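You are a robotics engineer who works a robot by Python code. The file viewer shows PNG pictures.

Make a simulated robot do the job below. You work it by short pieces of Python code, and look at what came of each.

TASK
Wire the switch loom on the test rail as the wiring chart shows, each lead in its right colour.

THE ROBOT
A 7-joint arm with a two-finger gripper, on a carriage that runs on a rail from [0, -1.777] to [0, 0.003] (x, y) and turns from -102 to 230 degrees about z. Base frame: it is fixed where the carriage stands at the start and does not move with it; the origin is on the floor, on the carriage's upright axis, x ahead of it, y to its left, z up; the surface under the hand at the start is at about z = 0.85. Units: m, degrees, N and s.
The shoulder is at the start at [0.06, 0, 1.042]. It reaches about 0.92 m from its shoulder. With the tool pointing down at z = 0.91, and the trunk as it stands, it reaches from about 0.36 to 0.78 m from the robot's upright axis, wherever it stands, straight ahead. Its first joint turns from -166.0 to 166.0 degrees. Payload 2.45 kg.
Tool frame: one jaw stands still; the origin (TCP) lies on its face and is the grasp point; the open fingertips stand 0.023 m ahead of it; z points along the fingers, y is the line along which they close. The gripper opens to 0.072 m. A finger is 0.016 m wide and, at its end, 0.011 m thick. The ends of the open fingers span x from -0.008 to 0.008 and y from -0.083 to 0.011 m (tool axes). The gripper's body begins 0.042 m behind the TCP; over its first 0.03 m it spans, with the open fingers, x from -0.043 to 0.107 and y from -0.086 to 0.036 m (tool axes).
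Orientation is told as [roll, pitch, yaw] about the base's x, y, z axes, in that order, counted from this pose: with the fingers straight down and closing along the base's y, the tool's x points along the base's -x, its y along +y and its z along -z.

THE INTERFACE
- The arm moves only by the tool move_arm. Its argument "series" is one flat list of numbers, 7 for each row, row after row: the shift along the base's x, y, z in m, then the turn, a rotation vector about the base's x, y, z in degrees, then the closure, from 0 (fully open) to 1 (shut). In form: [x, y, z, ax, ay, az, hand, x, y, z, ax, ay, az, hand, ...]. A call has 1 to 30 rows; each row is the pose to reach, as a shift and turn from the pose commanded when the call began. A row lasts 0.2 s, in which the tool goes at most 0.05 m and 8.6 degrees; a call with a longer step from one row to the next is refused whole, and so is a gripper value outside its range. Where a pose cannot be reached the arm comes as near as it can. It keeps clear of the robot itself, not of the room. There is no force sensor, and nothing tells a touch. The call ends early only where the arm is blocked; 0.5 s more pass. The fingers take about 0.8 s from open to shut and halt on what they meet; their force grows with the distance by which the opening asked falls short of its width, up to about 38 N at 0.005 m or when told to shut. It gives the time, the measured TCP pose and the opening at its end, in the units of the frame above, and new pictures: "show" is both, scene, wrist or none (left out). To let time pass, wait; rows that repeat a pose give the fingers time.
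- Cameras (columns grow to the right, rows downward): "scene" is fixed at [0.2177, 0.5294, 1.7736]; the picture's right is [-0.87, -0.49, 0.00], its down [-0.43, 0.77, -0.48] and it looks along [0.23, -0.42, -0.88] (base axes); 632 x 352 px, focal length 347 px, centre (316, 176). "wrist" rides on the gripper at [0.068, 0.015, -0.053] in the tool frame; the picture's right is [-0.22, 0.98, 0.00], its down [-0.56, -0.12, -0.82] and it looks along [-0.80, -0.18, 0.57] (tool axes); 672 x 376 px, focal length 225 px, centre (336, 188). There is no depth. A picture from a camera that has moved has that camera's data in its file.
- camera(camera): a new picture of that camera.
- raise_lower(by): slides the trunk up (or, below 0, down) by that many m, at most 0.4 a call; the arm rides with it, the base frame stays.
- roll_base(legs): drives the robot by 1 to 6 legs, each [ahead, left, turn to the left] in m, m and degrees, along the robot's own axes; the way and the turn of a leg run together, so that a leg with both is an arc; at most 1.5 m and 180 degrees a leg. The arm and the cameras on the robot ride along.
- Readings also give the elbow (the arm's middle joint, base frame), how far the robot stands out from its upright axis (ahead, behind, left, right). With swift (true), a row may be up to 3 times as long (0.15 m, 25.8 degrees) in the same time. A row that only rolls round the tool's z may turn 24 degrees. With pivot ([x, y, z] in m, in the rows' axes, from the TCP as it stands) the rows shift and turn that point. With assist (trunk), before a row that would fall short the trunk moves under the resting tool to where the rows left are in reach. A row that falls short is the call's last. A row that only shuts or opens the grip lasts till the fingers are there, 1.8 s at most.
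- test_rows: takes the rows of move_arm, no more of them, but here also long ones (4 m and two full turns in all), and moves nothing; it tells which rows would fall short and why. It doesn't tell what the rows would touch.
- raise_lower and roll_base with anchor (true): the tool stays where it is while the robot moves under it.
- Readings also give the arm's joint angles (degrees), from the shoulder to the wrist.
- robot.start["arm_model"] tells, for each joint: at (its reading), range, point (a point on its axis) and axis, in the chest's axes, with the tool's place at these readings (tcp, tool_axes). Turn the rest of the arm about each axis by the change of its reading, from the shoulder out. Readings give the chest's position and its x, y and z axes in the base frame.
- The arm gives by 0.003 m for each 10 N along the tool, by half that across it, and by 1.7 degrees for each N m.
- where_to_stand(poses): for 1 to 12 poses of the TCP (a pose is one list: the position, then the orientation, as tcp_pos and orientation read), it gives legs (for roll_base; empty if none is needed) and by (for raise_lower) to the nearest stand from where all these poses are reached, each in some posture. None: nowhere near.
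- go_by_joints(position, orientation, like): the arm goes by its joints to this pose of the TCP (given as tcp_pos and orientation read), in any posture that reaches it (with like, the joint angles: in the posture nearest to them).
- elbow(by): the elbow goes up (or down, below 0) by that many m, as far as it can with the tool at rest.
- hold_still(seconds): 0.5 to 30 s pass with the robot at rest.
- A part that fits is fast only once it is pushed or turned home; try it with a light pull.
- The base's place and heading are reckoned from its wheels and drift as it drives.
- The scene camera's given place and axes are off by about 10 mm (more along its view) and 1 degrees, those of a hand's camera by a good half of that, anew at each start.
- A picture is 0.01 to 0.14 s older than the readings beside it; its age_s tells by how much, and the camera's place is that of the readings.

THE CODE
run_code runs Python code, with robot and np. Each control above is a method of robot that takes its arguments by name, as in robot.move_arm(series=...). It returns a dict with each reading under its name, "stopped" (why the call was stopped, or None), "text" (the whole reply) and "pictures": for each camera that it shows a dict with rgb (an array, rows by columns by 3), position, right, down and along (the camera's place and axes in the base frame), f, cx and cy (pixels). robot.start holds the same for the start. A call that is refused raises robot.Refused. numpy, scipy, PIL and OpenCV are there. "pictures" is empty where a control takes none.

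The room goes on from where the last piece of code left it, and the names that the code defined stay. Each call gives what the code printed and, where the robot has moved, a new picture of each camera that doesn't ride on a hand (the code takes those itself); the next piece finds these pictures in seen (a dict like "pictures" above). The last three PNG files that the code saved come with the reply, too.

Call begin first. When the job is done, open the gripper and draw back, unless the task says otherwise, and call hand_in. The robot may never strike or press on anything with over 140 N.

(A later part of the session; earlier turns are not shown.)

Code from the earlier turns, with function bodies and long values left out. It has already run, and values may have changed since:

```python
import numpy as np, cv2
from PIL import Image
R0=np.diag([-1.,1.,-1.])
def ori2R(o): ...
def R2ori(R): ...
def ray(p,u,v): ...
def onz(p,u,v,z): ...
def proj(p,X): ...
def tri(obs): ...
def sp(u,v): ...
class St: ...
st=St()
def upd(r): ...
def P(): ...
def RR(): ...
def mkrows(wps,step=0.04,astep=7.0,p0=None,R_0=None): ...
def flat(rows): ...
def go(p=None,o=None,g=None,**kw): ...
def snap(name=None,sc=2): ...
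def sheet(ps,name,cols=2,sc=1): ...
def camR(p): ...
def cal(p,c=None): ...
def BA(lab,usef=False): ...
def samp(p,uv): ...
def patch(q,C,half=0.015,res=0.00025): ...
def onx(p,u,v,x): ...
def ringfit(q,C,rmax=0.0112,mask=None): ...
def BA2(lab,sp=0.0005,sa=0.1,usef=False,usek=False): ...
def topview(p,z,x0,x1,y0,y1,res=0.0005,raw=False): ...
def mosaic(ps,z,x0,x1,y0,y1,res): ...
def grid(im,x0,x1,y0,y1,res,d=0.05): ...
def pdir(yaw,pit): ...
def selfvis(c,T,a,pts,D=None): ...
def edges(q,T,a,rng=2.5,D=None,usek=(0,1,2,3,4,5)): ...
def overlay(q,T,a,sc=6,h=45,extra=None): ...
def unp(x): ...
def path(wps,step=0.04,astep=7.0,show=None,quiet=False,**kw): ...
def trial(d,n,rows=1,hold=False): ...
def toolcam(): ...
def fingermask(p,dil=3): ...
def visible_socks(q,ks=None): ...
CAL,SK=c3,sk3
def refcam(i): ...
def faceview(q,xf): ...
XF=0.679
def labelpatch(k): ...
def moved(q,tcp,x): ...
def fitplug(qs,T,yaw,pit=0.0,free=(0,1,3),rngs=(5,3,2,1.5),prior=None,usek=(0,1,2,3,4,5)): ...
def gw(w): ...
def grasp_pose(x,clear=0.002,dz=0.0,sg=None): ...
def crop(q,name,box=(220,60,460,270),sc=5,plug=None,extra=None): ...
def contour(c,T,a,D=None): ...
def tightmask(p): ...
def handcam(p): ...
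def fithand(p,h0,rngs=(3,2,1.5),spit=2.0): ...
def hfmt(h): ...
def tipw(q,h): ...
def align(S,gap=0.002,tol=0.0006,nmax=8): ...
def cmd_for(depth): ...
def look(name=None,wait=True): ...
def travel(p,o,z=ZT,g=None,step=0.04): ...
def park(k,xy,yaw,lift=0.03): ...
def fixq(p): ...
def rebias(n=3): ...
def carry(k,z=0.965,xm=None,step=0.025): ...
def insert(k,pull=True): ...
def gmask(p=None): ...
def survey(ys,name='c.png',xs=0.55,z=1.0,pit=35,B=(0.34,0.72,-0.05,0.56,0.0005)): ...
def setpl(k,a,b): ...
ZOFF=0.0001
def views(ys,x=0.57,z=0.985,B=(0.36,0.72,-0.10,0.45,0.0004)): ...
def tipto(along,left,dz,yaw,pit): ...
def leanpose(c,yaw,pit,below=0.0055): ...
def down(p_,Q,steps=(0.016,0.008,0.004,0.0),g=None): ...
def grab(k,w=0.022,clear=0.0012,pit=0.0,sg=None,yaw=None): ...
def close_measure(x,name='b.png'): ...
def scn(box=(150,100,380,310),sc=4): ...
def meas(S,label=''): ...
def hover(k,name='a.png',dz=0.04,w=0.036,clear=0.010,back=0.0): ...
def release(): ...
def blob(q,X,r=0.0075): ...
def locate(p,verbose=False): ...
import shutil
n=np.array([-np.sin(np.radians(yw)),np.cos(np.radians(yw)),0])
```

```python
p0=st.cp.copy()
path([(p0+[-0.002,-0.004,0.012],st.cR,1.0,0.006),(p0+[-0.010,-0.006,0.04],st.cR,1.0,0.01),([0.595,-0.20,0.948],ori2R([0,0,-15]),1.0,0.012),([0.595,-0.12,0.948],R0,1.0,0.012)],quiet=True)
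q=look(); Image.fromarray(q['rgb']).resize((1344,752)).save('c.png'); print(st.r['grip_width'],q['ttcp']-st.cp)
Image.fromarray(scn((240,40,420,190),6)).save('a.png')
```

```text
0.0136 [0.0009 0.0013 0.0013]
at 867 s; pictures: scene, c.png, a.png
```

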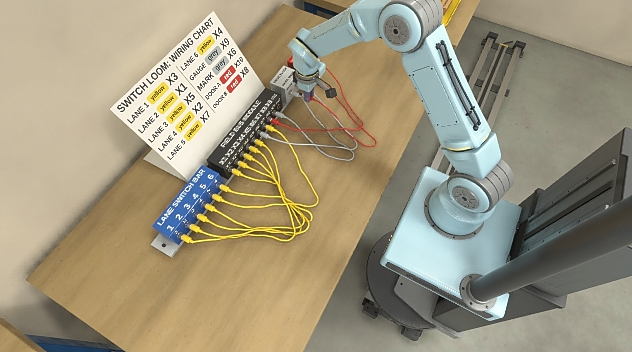

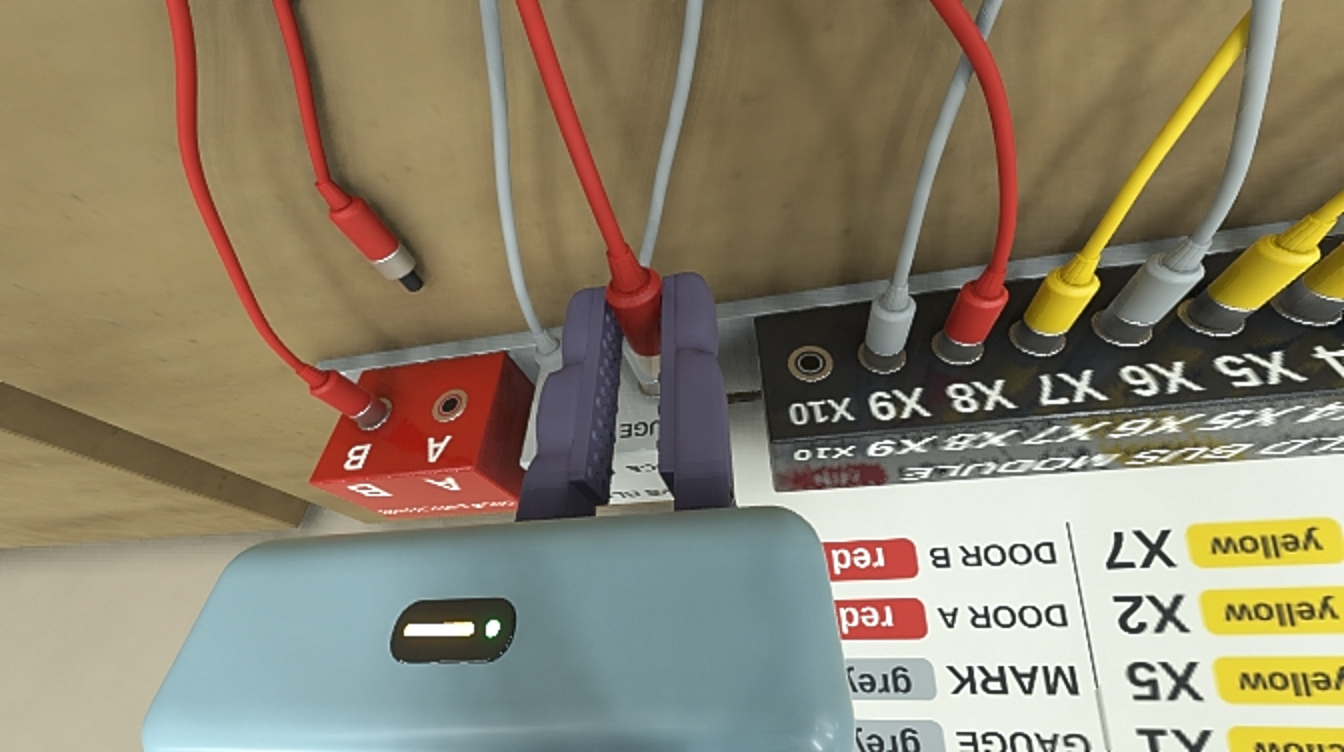

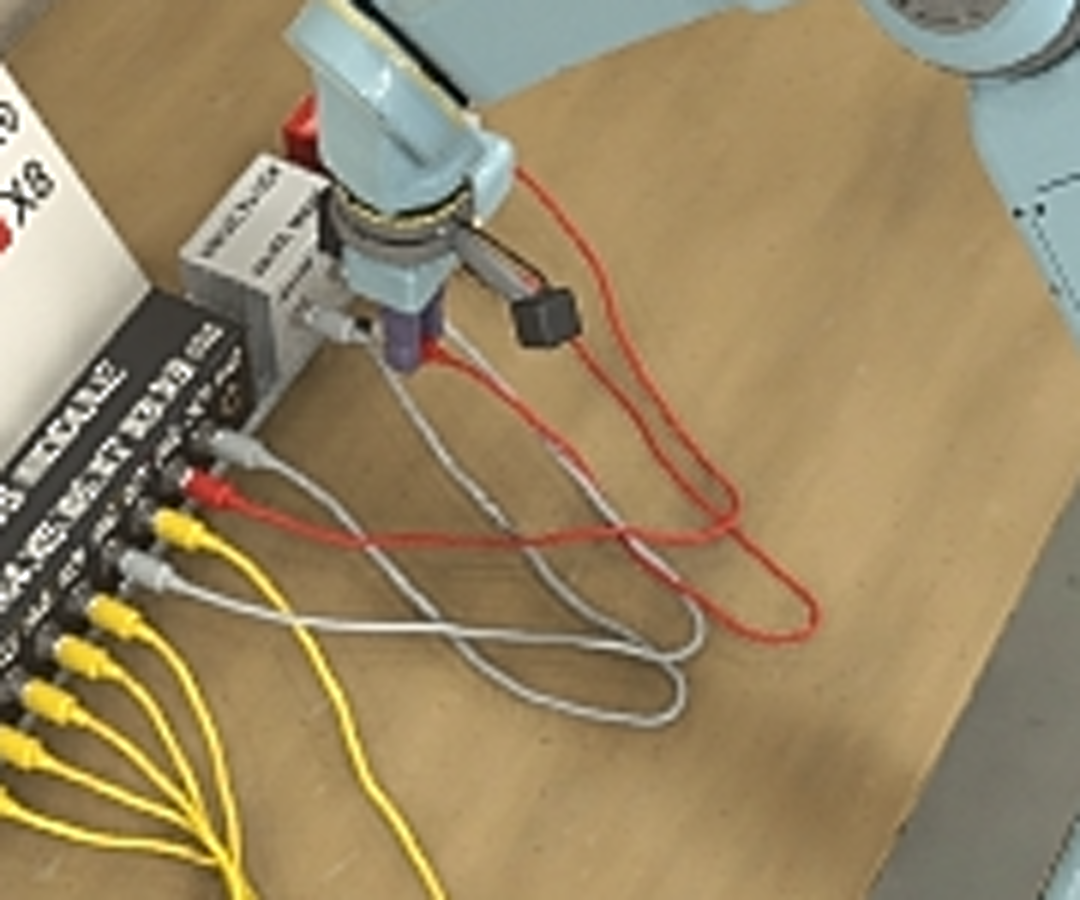

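```python
S=SK['X10']; tgt=np.array([XF-0.010,S[1],S[2]+ZOFF])-st.h[:3]
path([([0.61,tgt[1],0.945],R0,1.0,0.012),([tgt[0],tgt[1],0.938],R0,1.0,0.01),(tgt,R0,1.0,0.008)],quiet=True)
e=meas(S,'front'); crop(st.qh,'b.png',plug=st.hm,box=(200,20,480,260),sc=4)
Image.fromarray(scn((240,40,420,190),6)).save('a.png')
```

```text
front tip [-8.4  0.8 -0.2] lag [ 1.4  0.5 -0.3] pitch -0.2 slip 0.2 [-0.1  0. ] (53, 0.16) n 7 w 0.0136
at 870 s; pictures: scene, b.png, a.png
```

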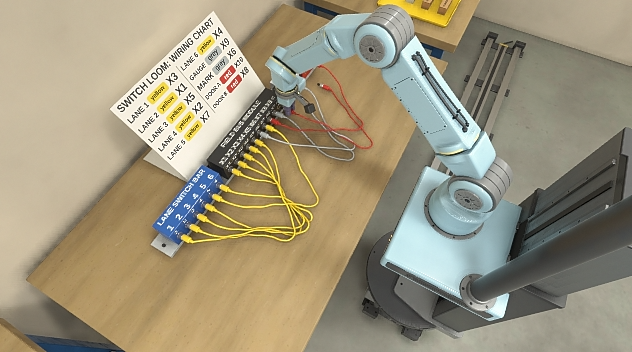

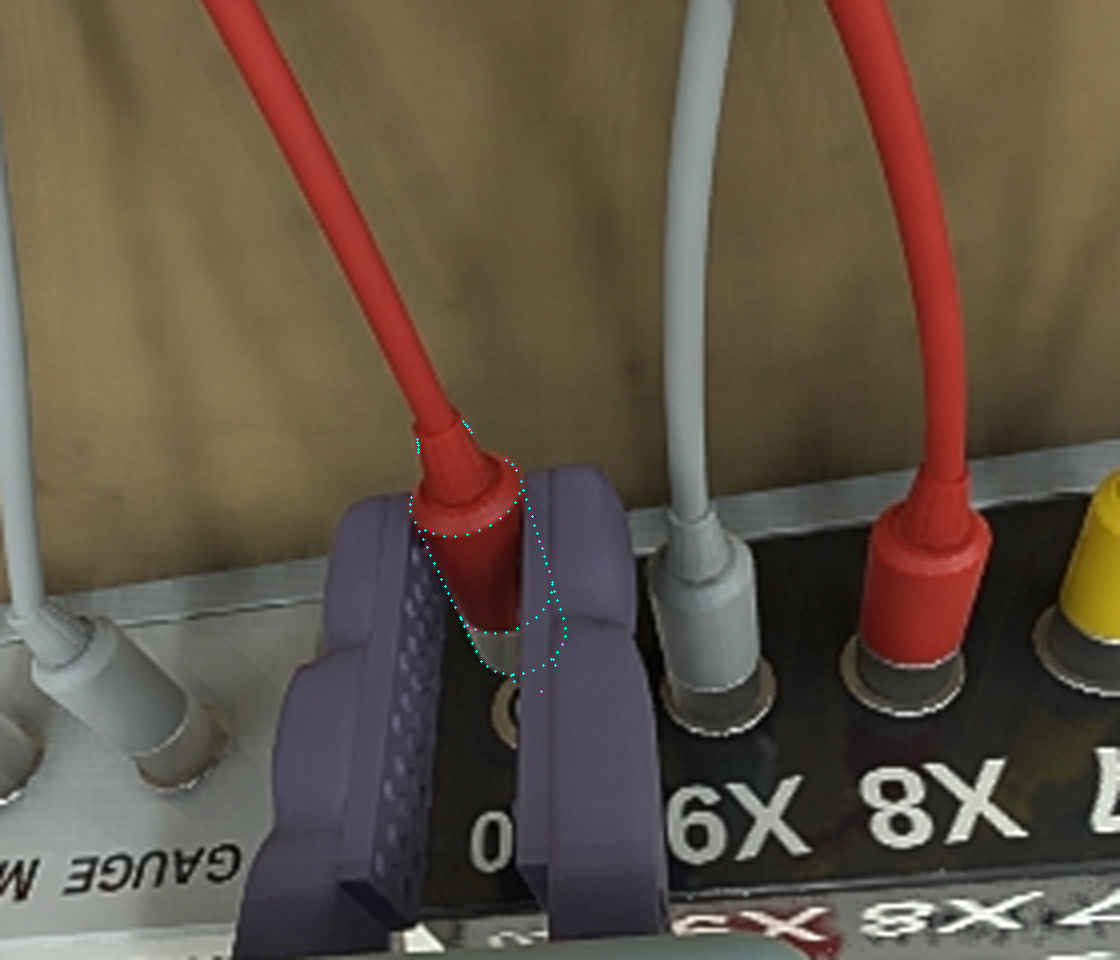

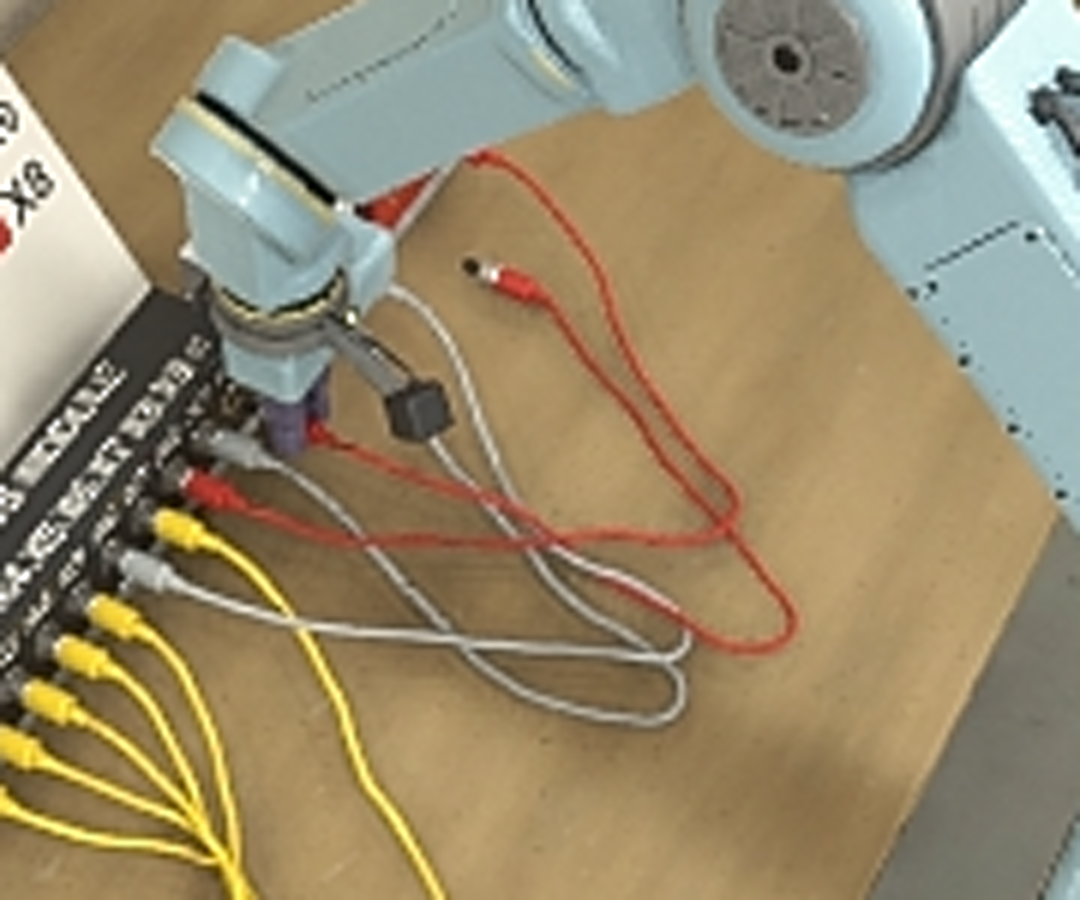

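```python
insert('X10')
views([-0.16,-0.32],x=0.55,B=(0.40,0.72,-0.36,-0.06,0.00025))
```

```text
start tip [-8.4  0.8 -0.1] lag [ 1.4  0.5 -0.2] pitch -0.2 slip 0.2 [-0.1  0. ] (53, 0.15) n 7 w 0.0136
  align tip [-6.3  0.3 -0.1] lag [ 1.1  0.9 -0.3] pitch -0.2 slip 0.1 [-0.2 -0.1] (53, 0.14) n 7 w 0.0136
  align tip [-4.9 -0.1 -0.1] lag [ 0.4  0.6 -0.4] pitch -0.1 slip 0.2 [-0. -0.] (53, 0.16) n 7 w 0.0136
  align tip [-3.6 -0.5 -0.2] lag [ 0.4  0.2 -0.5] pitch -0.1 slip 0.1 [-0.1 -0.1] (53, 0.15) n 7 w 0.0136
  in4 tip [ 3.1 -0.3 -0.1] lag [-0.5  0.2 -0.5] pitch -0.0 slip 0.1 [-0.2 -0.3] (53, 0.2) n 7 w 0.0133
  in18 tip [12.7 -0.2 -0.4] lag [-4.9  0.4 -0.2] pitch 0.7 slip 0.8 [0.3 2.4] (53, 0.29) n 7 w 0.0132
  pull tip [12.  -0.2 -0.2] lag [ 2.2  0.3 -0.6] pitch -0.2 slip 0.1 [-0.1 -0.3] (53, 0.19) n 7 w 0.0138
  rest tip [12.7 -0.2 -0.3] lag [-0.2  0.3 -0.5] pitch 0.1 slip 0.8 [0.3 2.5] (53, 0.28) n 7 w 0.013
X10 done
at 886 s; pictures: scene, b.png, a.png, c.png
```

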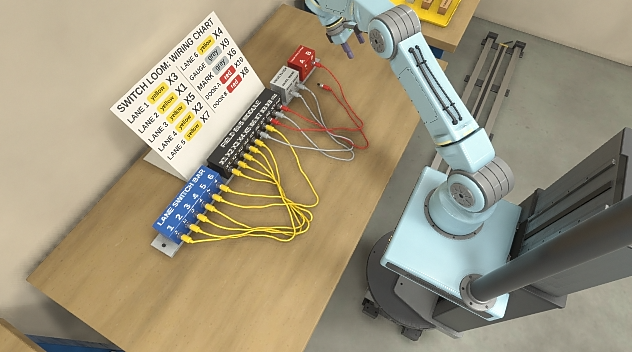

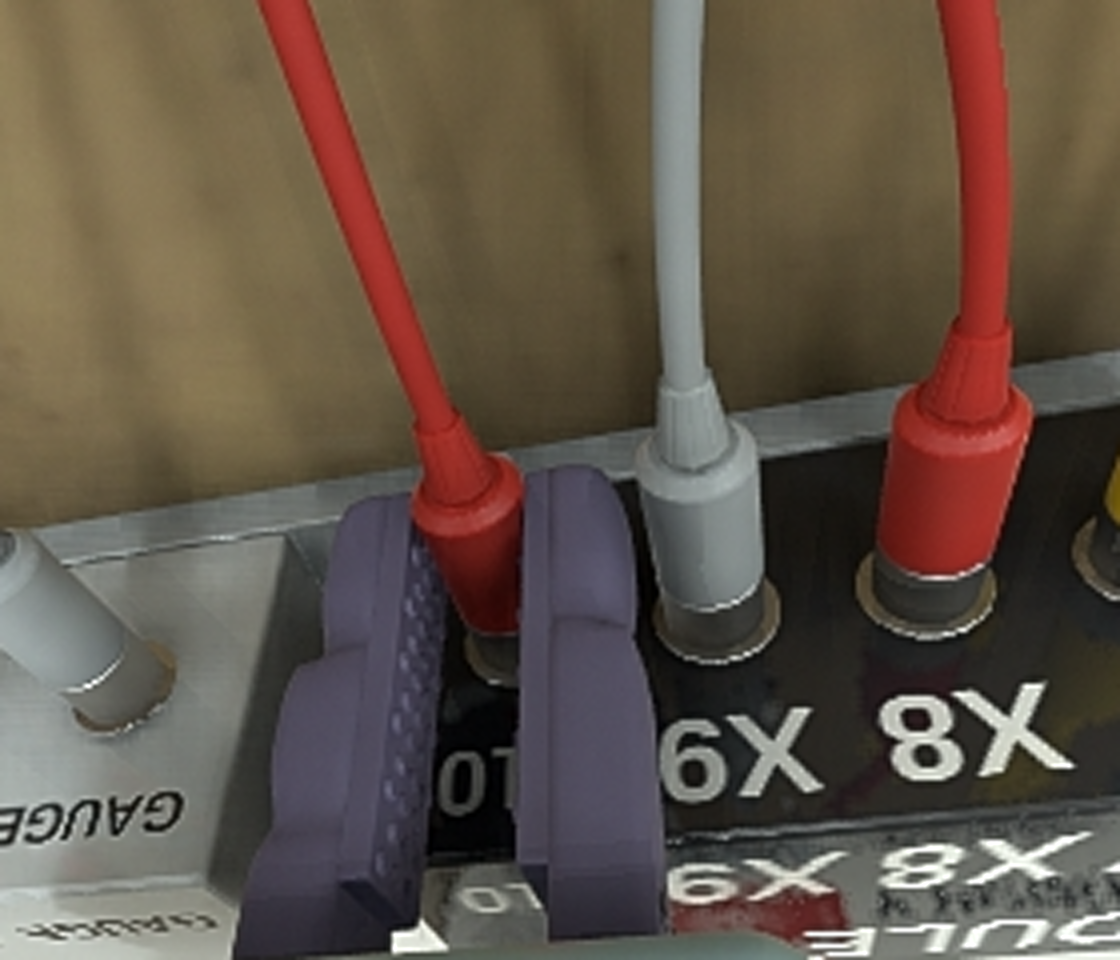

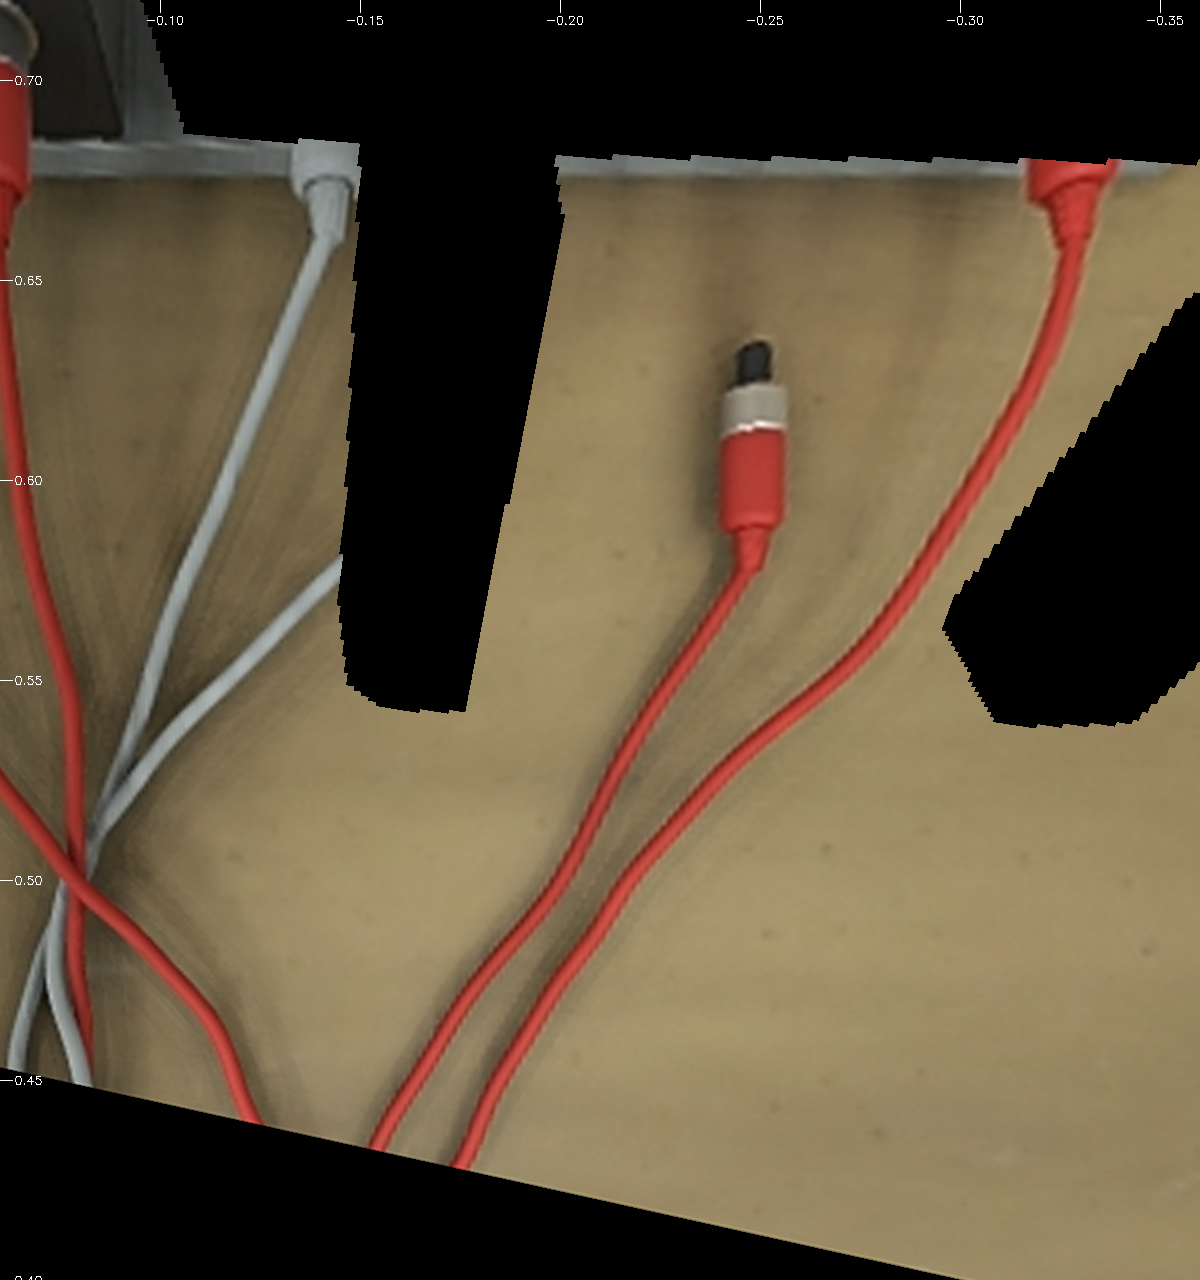

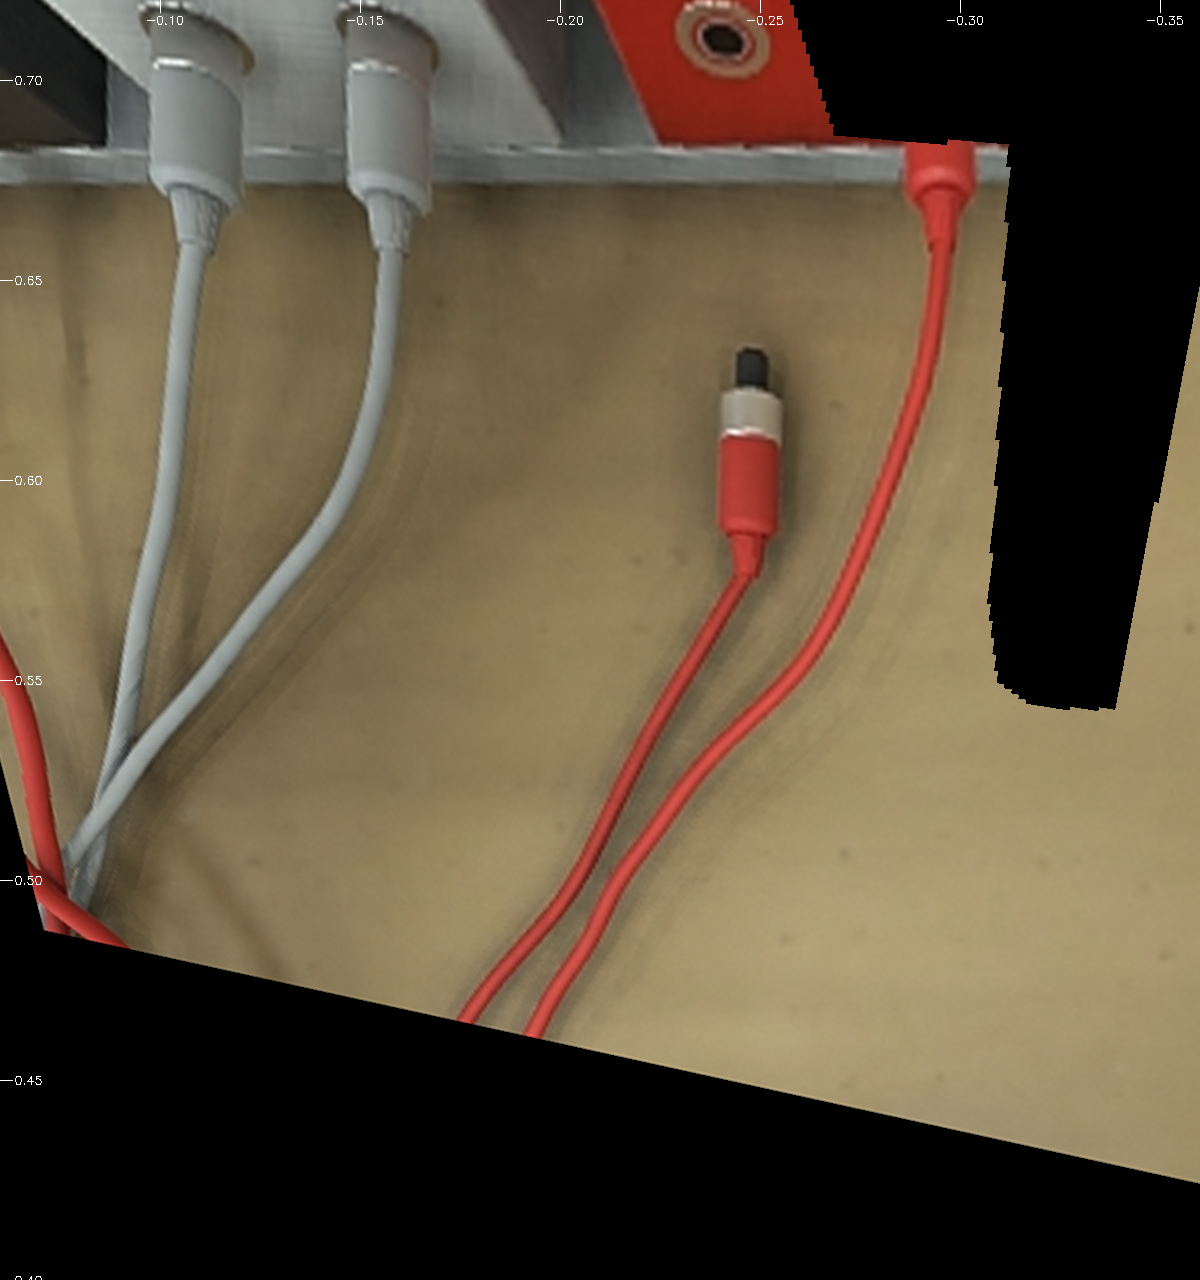

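```python
setpl('R1b',(753,346),(749,531))
go([0.58,-0.24,0.98],[0,0,0],g=gw(0.022),quiet=True)
hover('R1b',w=0.022,clear=0.003)
grab('R1b',w=0.021)
shutil.copy('b.png','a.png')
carry('A',z=0.935)
```

```text
R1b [ 0.6315 -0.2491] -1.1 (205, 0.26)
hover R1b moved [-0.1  0.1] -0.1 (87, 0.27) n 2
 down [-1.3 -1.2 -2. ] dyaw 0.0 (67, 0.24) n 2
 down [ 0.4 -0.1  0. ] dyaw 0.4 (60, 0.27) n 2
 held tip [ 35.2  -5.9 -18.3] mm yaw 0.0 pit 0.0 (53, 0.29) w 0.0138
  front tip [-8.7  0.   0.5] lag [ 1.2 -0.5  0.4] pitch -0.2 slip 0.1 [-0.8 -0. ] (56, 0.21) n 2 w 0.0138
at 899 s; pictures: scene, a.png, b.png
```

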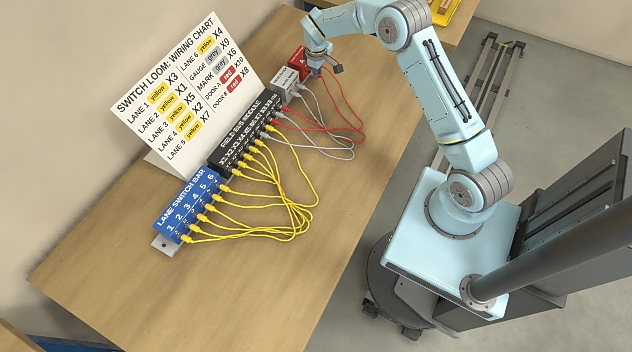

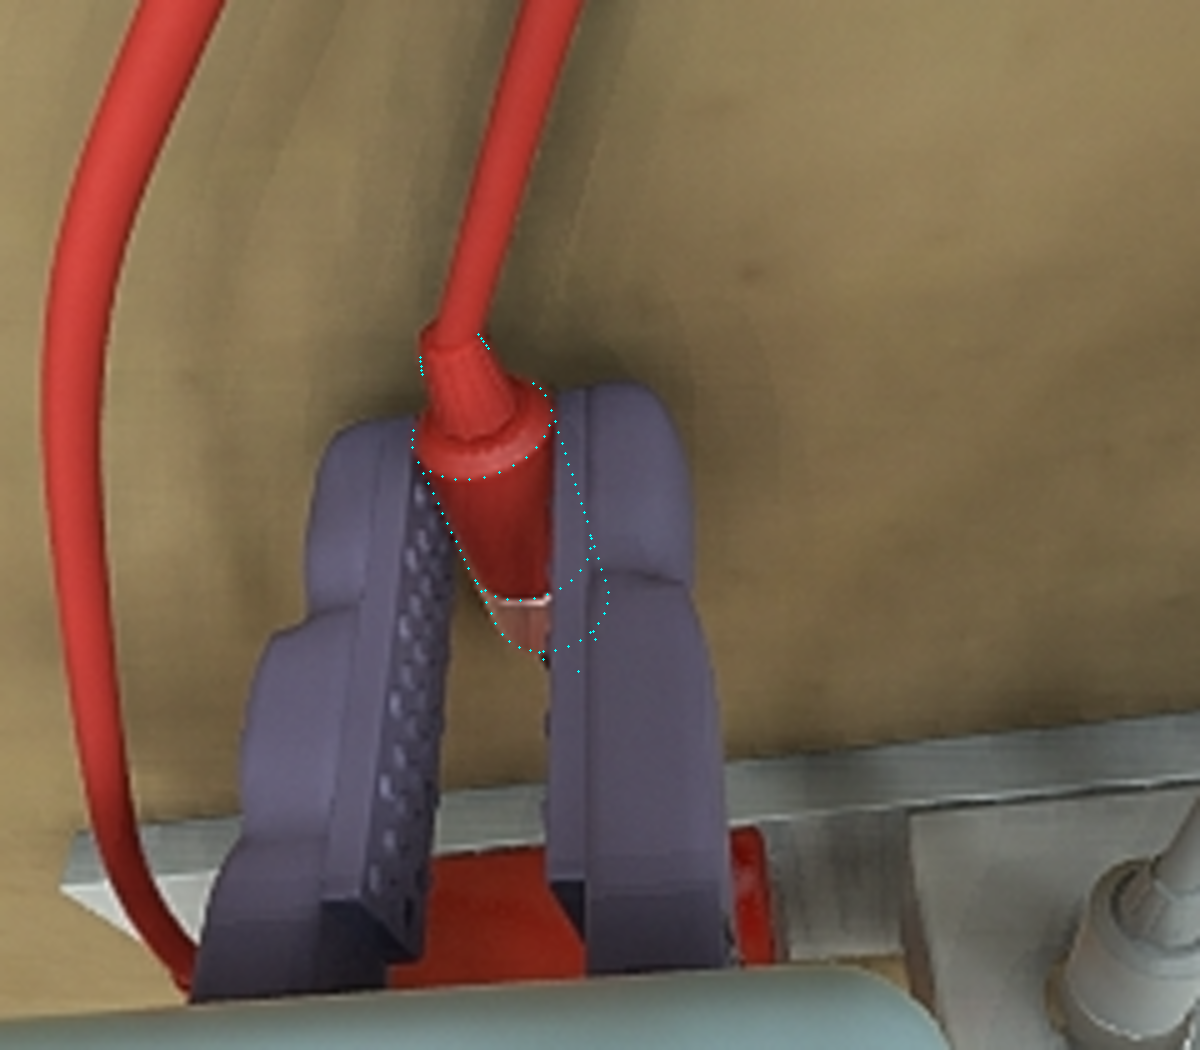

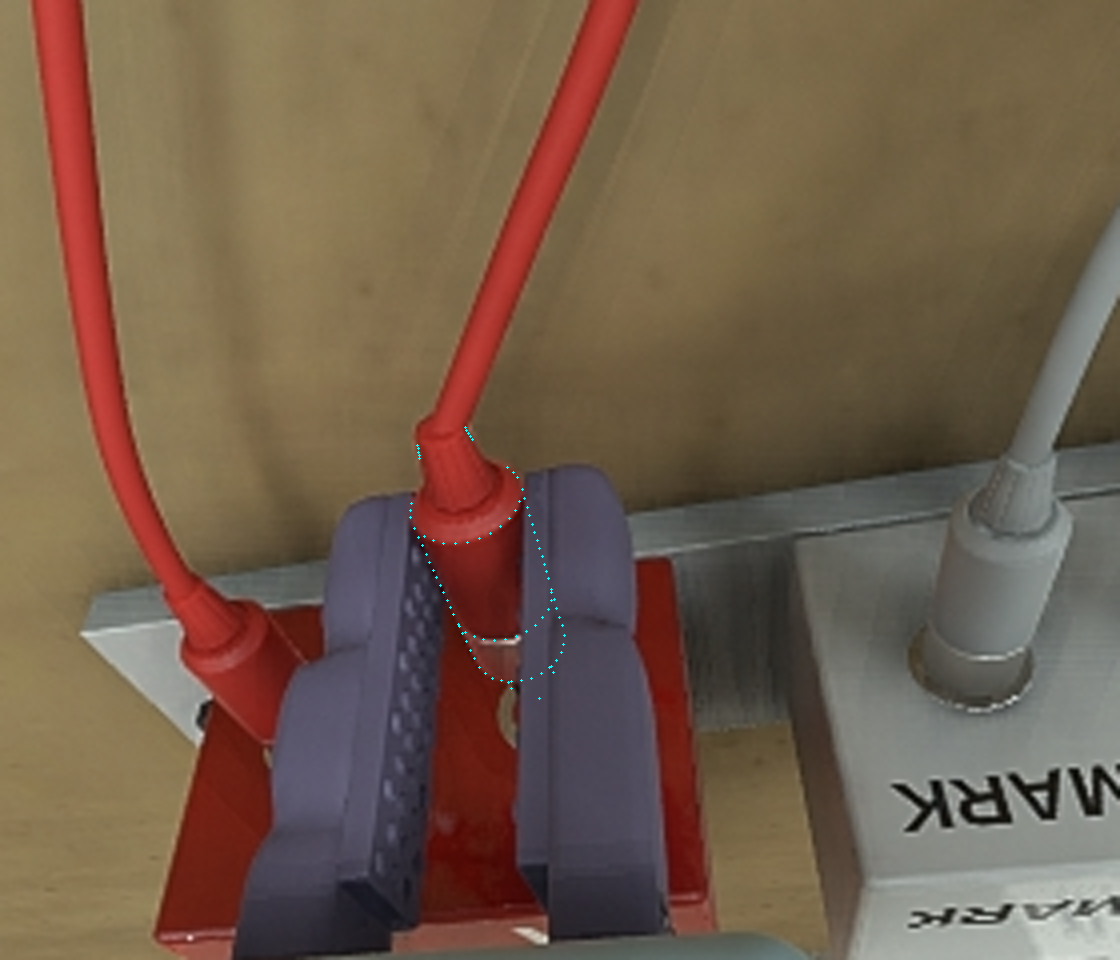

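```python
insert('A')
```

```text
start tip [-8.7  0.   0.6] lag [ 1.1 -0.5  0.5] pitch -0.2 slip 0.1 [-0.9 -0.1] (56, 0.23) n 2 w 0.0138
  align tip [-6.   0.4  0.4] lag [ 1.1 -0.1  0.9] pitch -0.2 slip 0.1 [-0.7  0. ] (55, 0.21) n 2 w 0.0138
  align tip [-4.5  0.1  0.3] lag [ 0.6 -0.3  1. ] pitch -0.3 slip 0.1 [-0.8 -0. ] (55, 0.2) n 2 w 0.0138
  align tip [-3.4  0.8  0. ] lag [0.6 0.4 0.8] pitch -0.2 slip 0.0 [-1.  -0.2] (56, 0.22) n 2 w 0.0138
  in4 tip [ 2.9  0.1 -0.9] lag [-0.6 -0.   0. ] pitch -0.0 slip 0.1 [-0.9 -0.1] (56, 0.24) n 2 w 0.0132
  in18 tip [12.8  0.2 -1.1] lag [-4.3  0.2  0.1] pitch 0.4 slip 0.3 [-1.4  1. ] (56, 0.47) n 2 w 0.0132
  pull tip [12.8  0.4 -1. ] lag [ 2.6  0.1 -0.4] pitch -0.5 slip 0.2 [-0.6  0.3] (55, 0.21) n 2 w 0.0135
  rest tip [13.1  0.3 -1.1] lag [ 0.1  0.  -0.3] pitch -0.2 slip 0.7 [-0.5  2.2] (54, 0.32) n 2 w 0.0135
A done
at 912 s; pictures: scene, b.png
```

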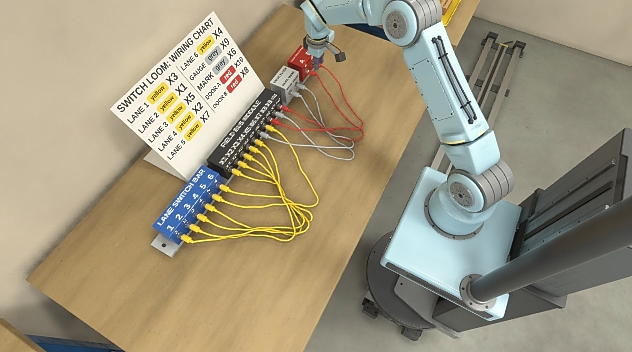

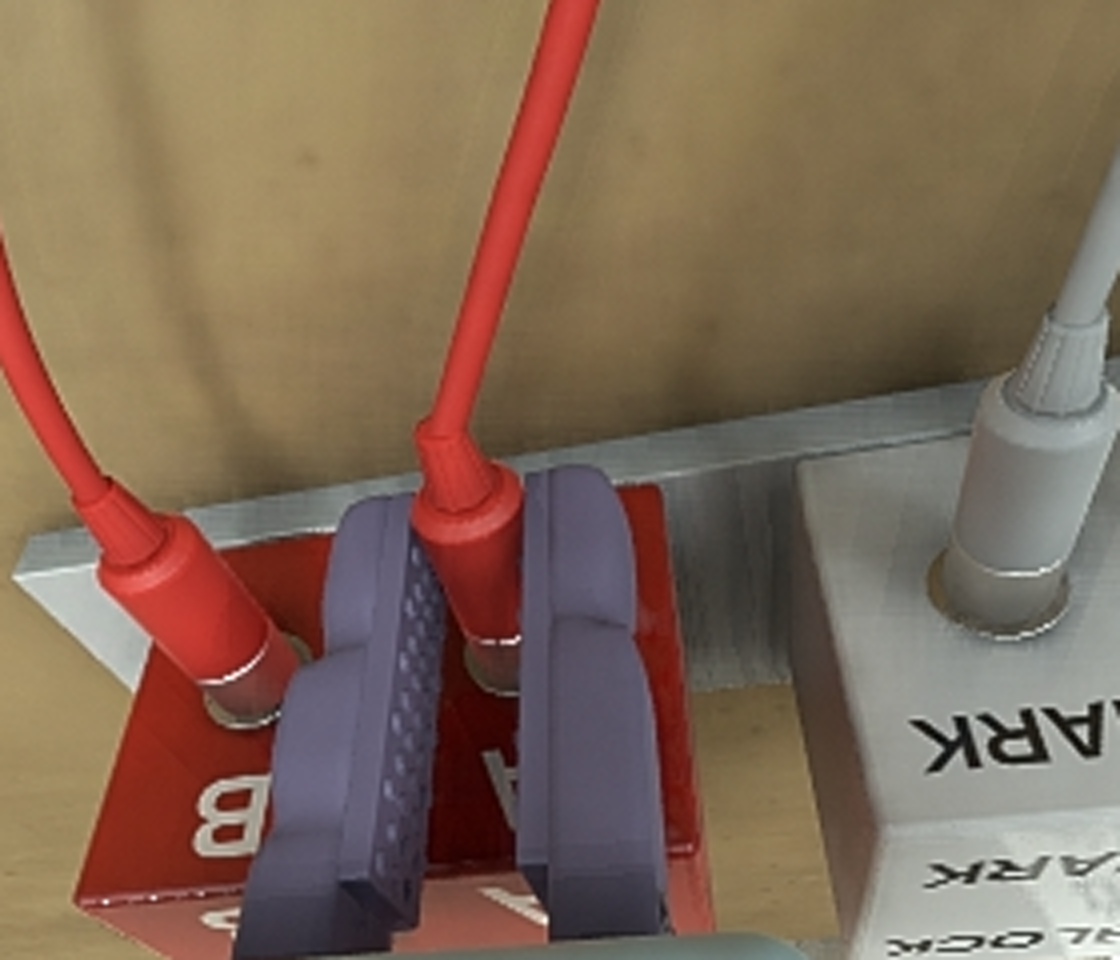

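```python
go([0.63,st.cp[1],0.975],[0,0,0],g=gw(0.02),quiet=True)
QS=[]
for y in (-0.33,-0.22,-0.11,-0.02,0.06,0.14,0.22,0.30,0.37):
    go([0.645,y,0.97],[0,0,0],quiet=True); q=look(); QS.append(q); print(y,q['n'],((q['ttcp']-st.cp)*1000).round(1))
res={}
for k,S in SK.items():
    qs=[q for q in QS if 0.025<S[1]-q['ttcp'][1]<0.125 or -0.125<S[1]-q['ttcp'][1]<-0.06]
    x,f=fitplug(qs,[XF+0.012,S[1],S[2]],0,free=(0,1),usek=(2,5,6,7,8),rngs=(3,2,1.5))
    print(k,len(qs),'depth %.1f dy %.1f'%((x[0]-XF)*1000,(x[1]-S[1])*1000),f)
def strip(idx):
    return np.vstack([cv2.resize(QS[i]['rgb'][70:250,150:672],None,fx=2.6,fy=2.6,interpolation=cv2.INTER_CUBIC)[::-1,::-1] for i in idx])
Image.fromarray(strip((0,1,2))).save('a.png');Image.fromarray(strip((3,4,5))).save('b.png');Image.fromarray(strip((6,7,8))).save('c.png')
```

```text
-0.33 3 [-0.1  1.2  0.4]
-0.22 5 [-1.7  0.8 -0.5]
-0.11 7 [-0.4  3.6  0.1]
-0.02 7 [ 1.8  1.8 -0.3]
0.06 7 [ 1.8 -0.  -1.3]
0.14 6 [ 1.6 -2.   1. ]
0.22 8 [ 1.1 -0.3 -1.3]
0.3 9 [-0.8 -0.4  1.1]
0.37 6 [ 2.8 -0.3 -1.8]
L1 1 depth 12.4 dy -0.7 (64, 0.43)
L2 2 depth 10.8 dy -1.2 (128, 0.57)
L3 1 depth 12.0 dy -0.0 (64, 0.33)
L4 2 depth 11.8 dy -0.7 (128, 0.46)
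L5 2 depth 12.2 dy -0.4 (128, 0.42)
L6 3 depth 12.1 dy -0.7 (192, 0.46)
X1 2 depth 11.9 dy 0.0 (128, 0.27)
X2 2 depth 12.1 dy 0.1 (128, 0.33)
X3 2 depth 11.9 dy -0.2 (128, 0.4)
X4 2 depth 12.0 dy -0.1 (128, 0.33)
X5 1 depth 11.3 dy 1.1 (64, 0.45)
X6 2 depth 12.3 dy -0.4 (127, 0.4)
X7 2 depth 12.0 dy -1.2 (128, 0.49)
X8 2 depth 11.5 dy 0.4 (128, 0.39)
X9 2 depth 12.2 dy -0.7 (128, 0.52)
X10 1 depth 11.4 dy -0.5 (64, 0.26)
G 2 depth 12.4 dy -0.3 (119, 0.7)
M 2 depth 12.2 dy 0.1 (121, 0.31)
A 1 depth 11.1 dy -1.2 (61, 0.6)
B 2 depth 11.6 dy -0.5 (128, 0.33)
at 925 s; pictures: scene, a.png, b.png, c.png
```

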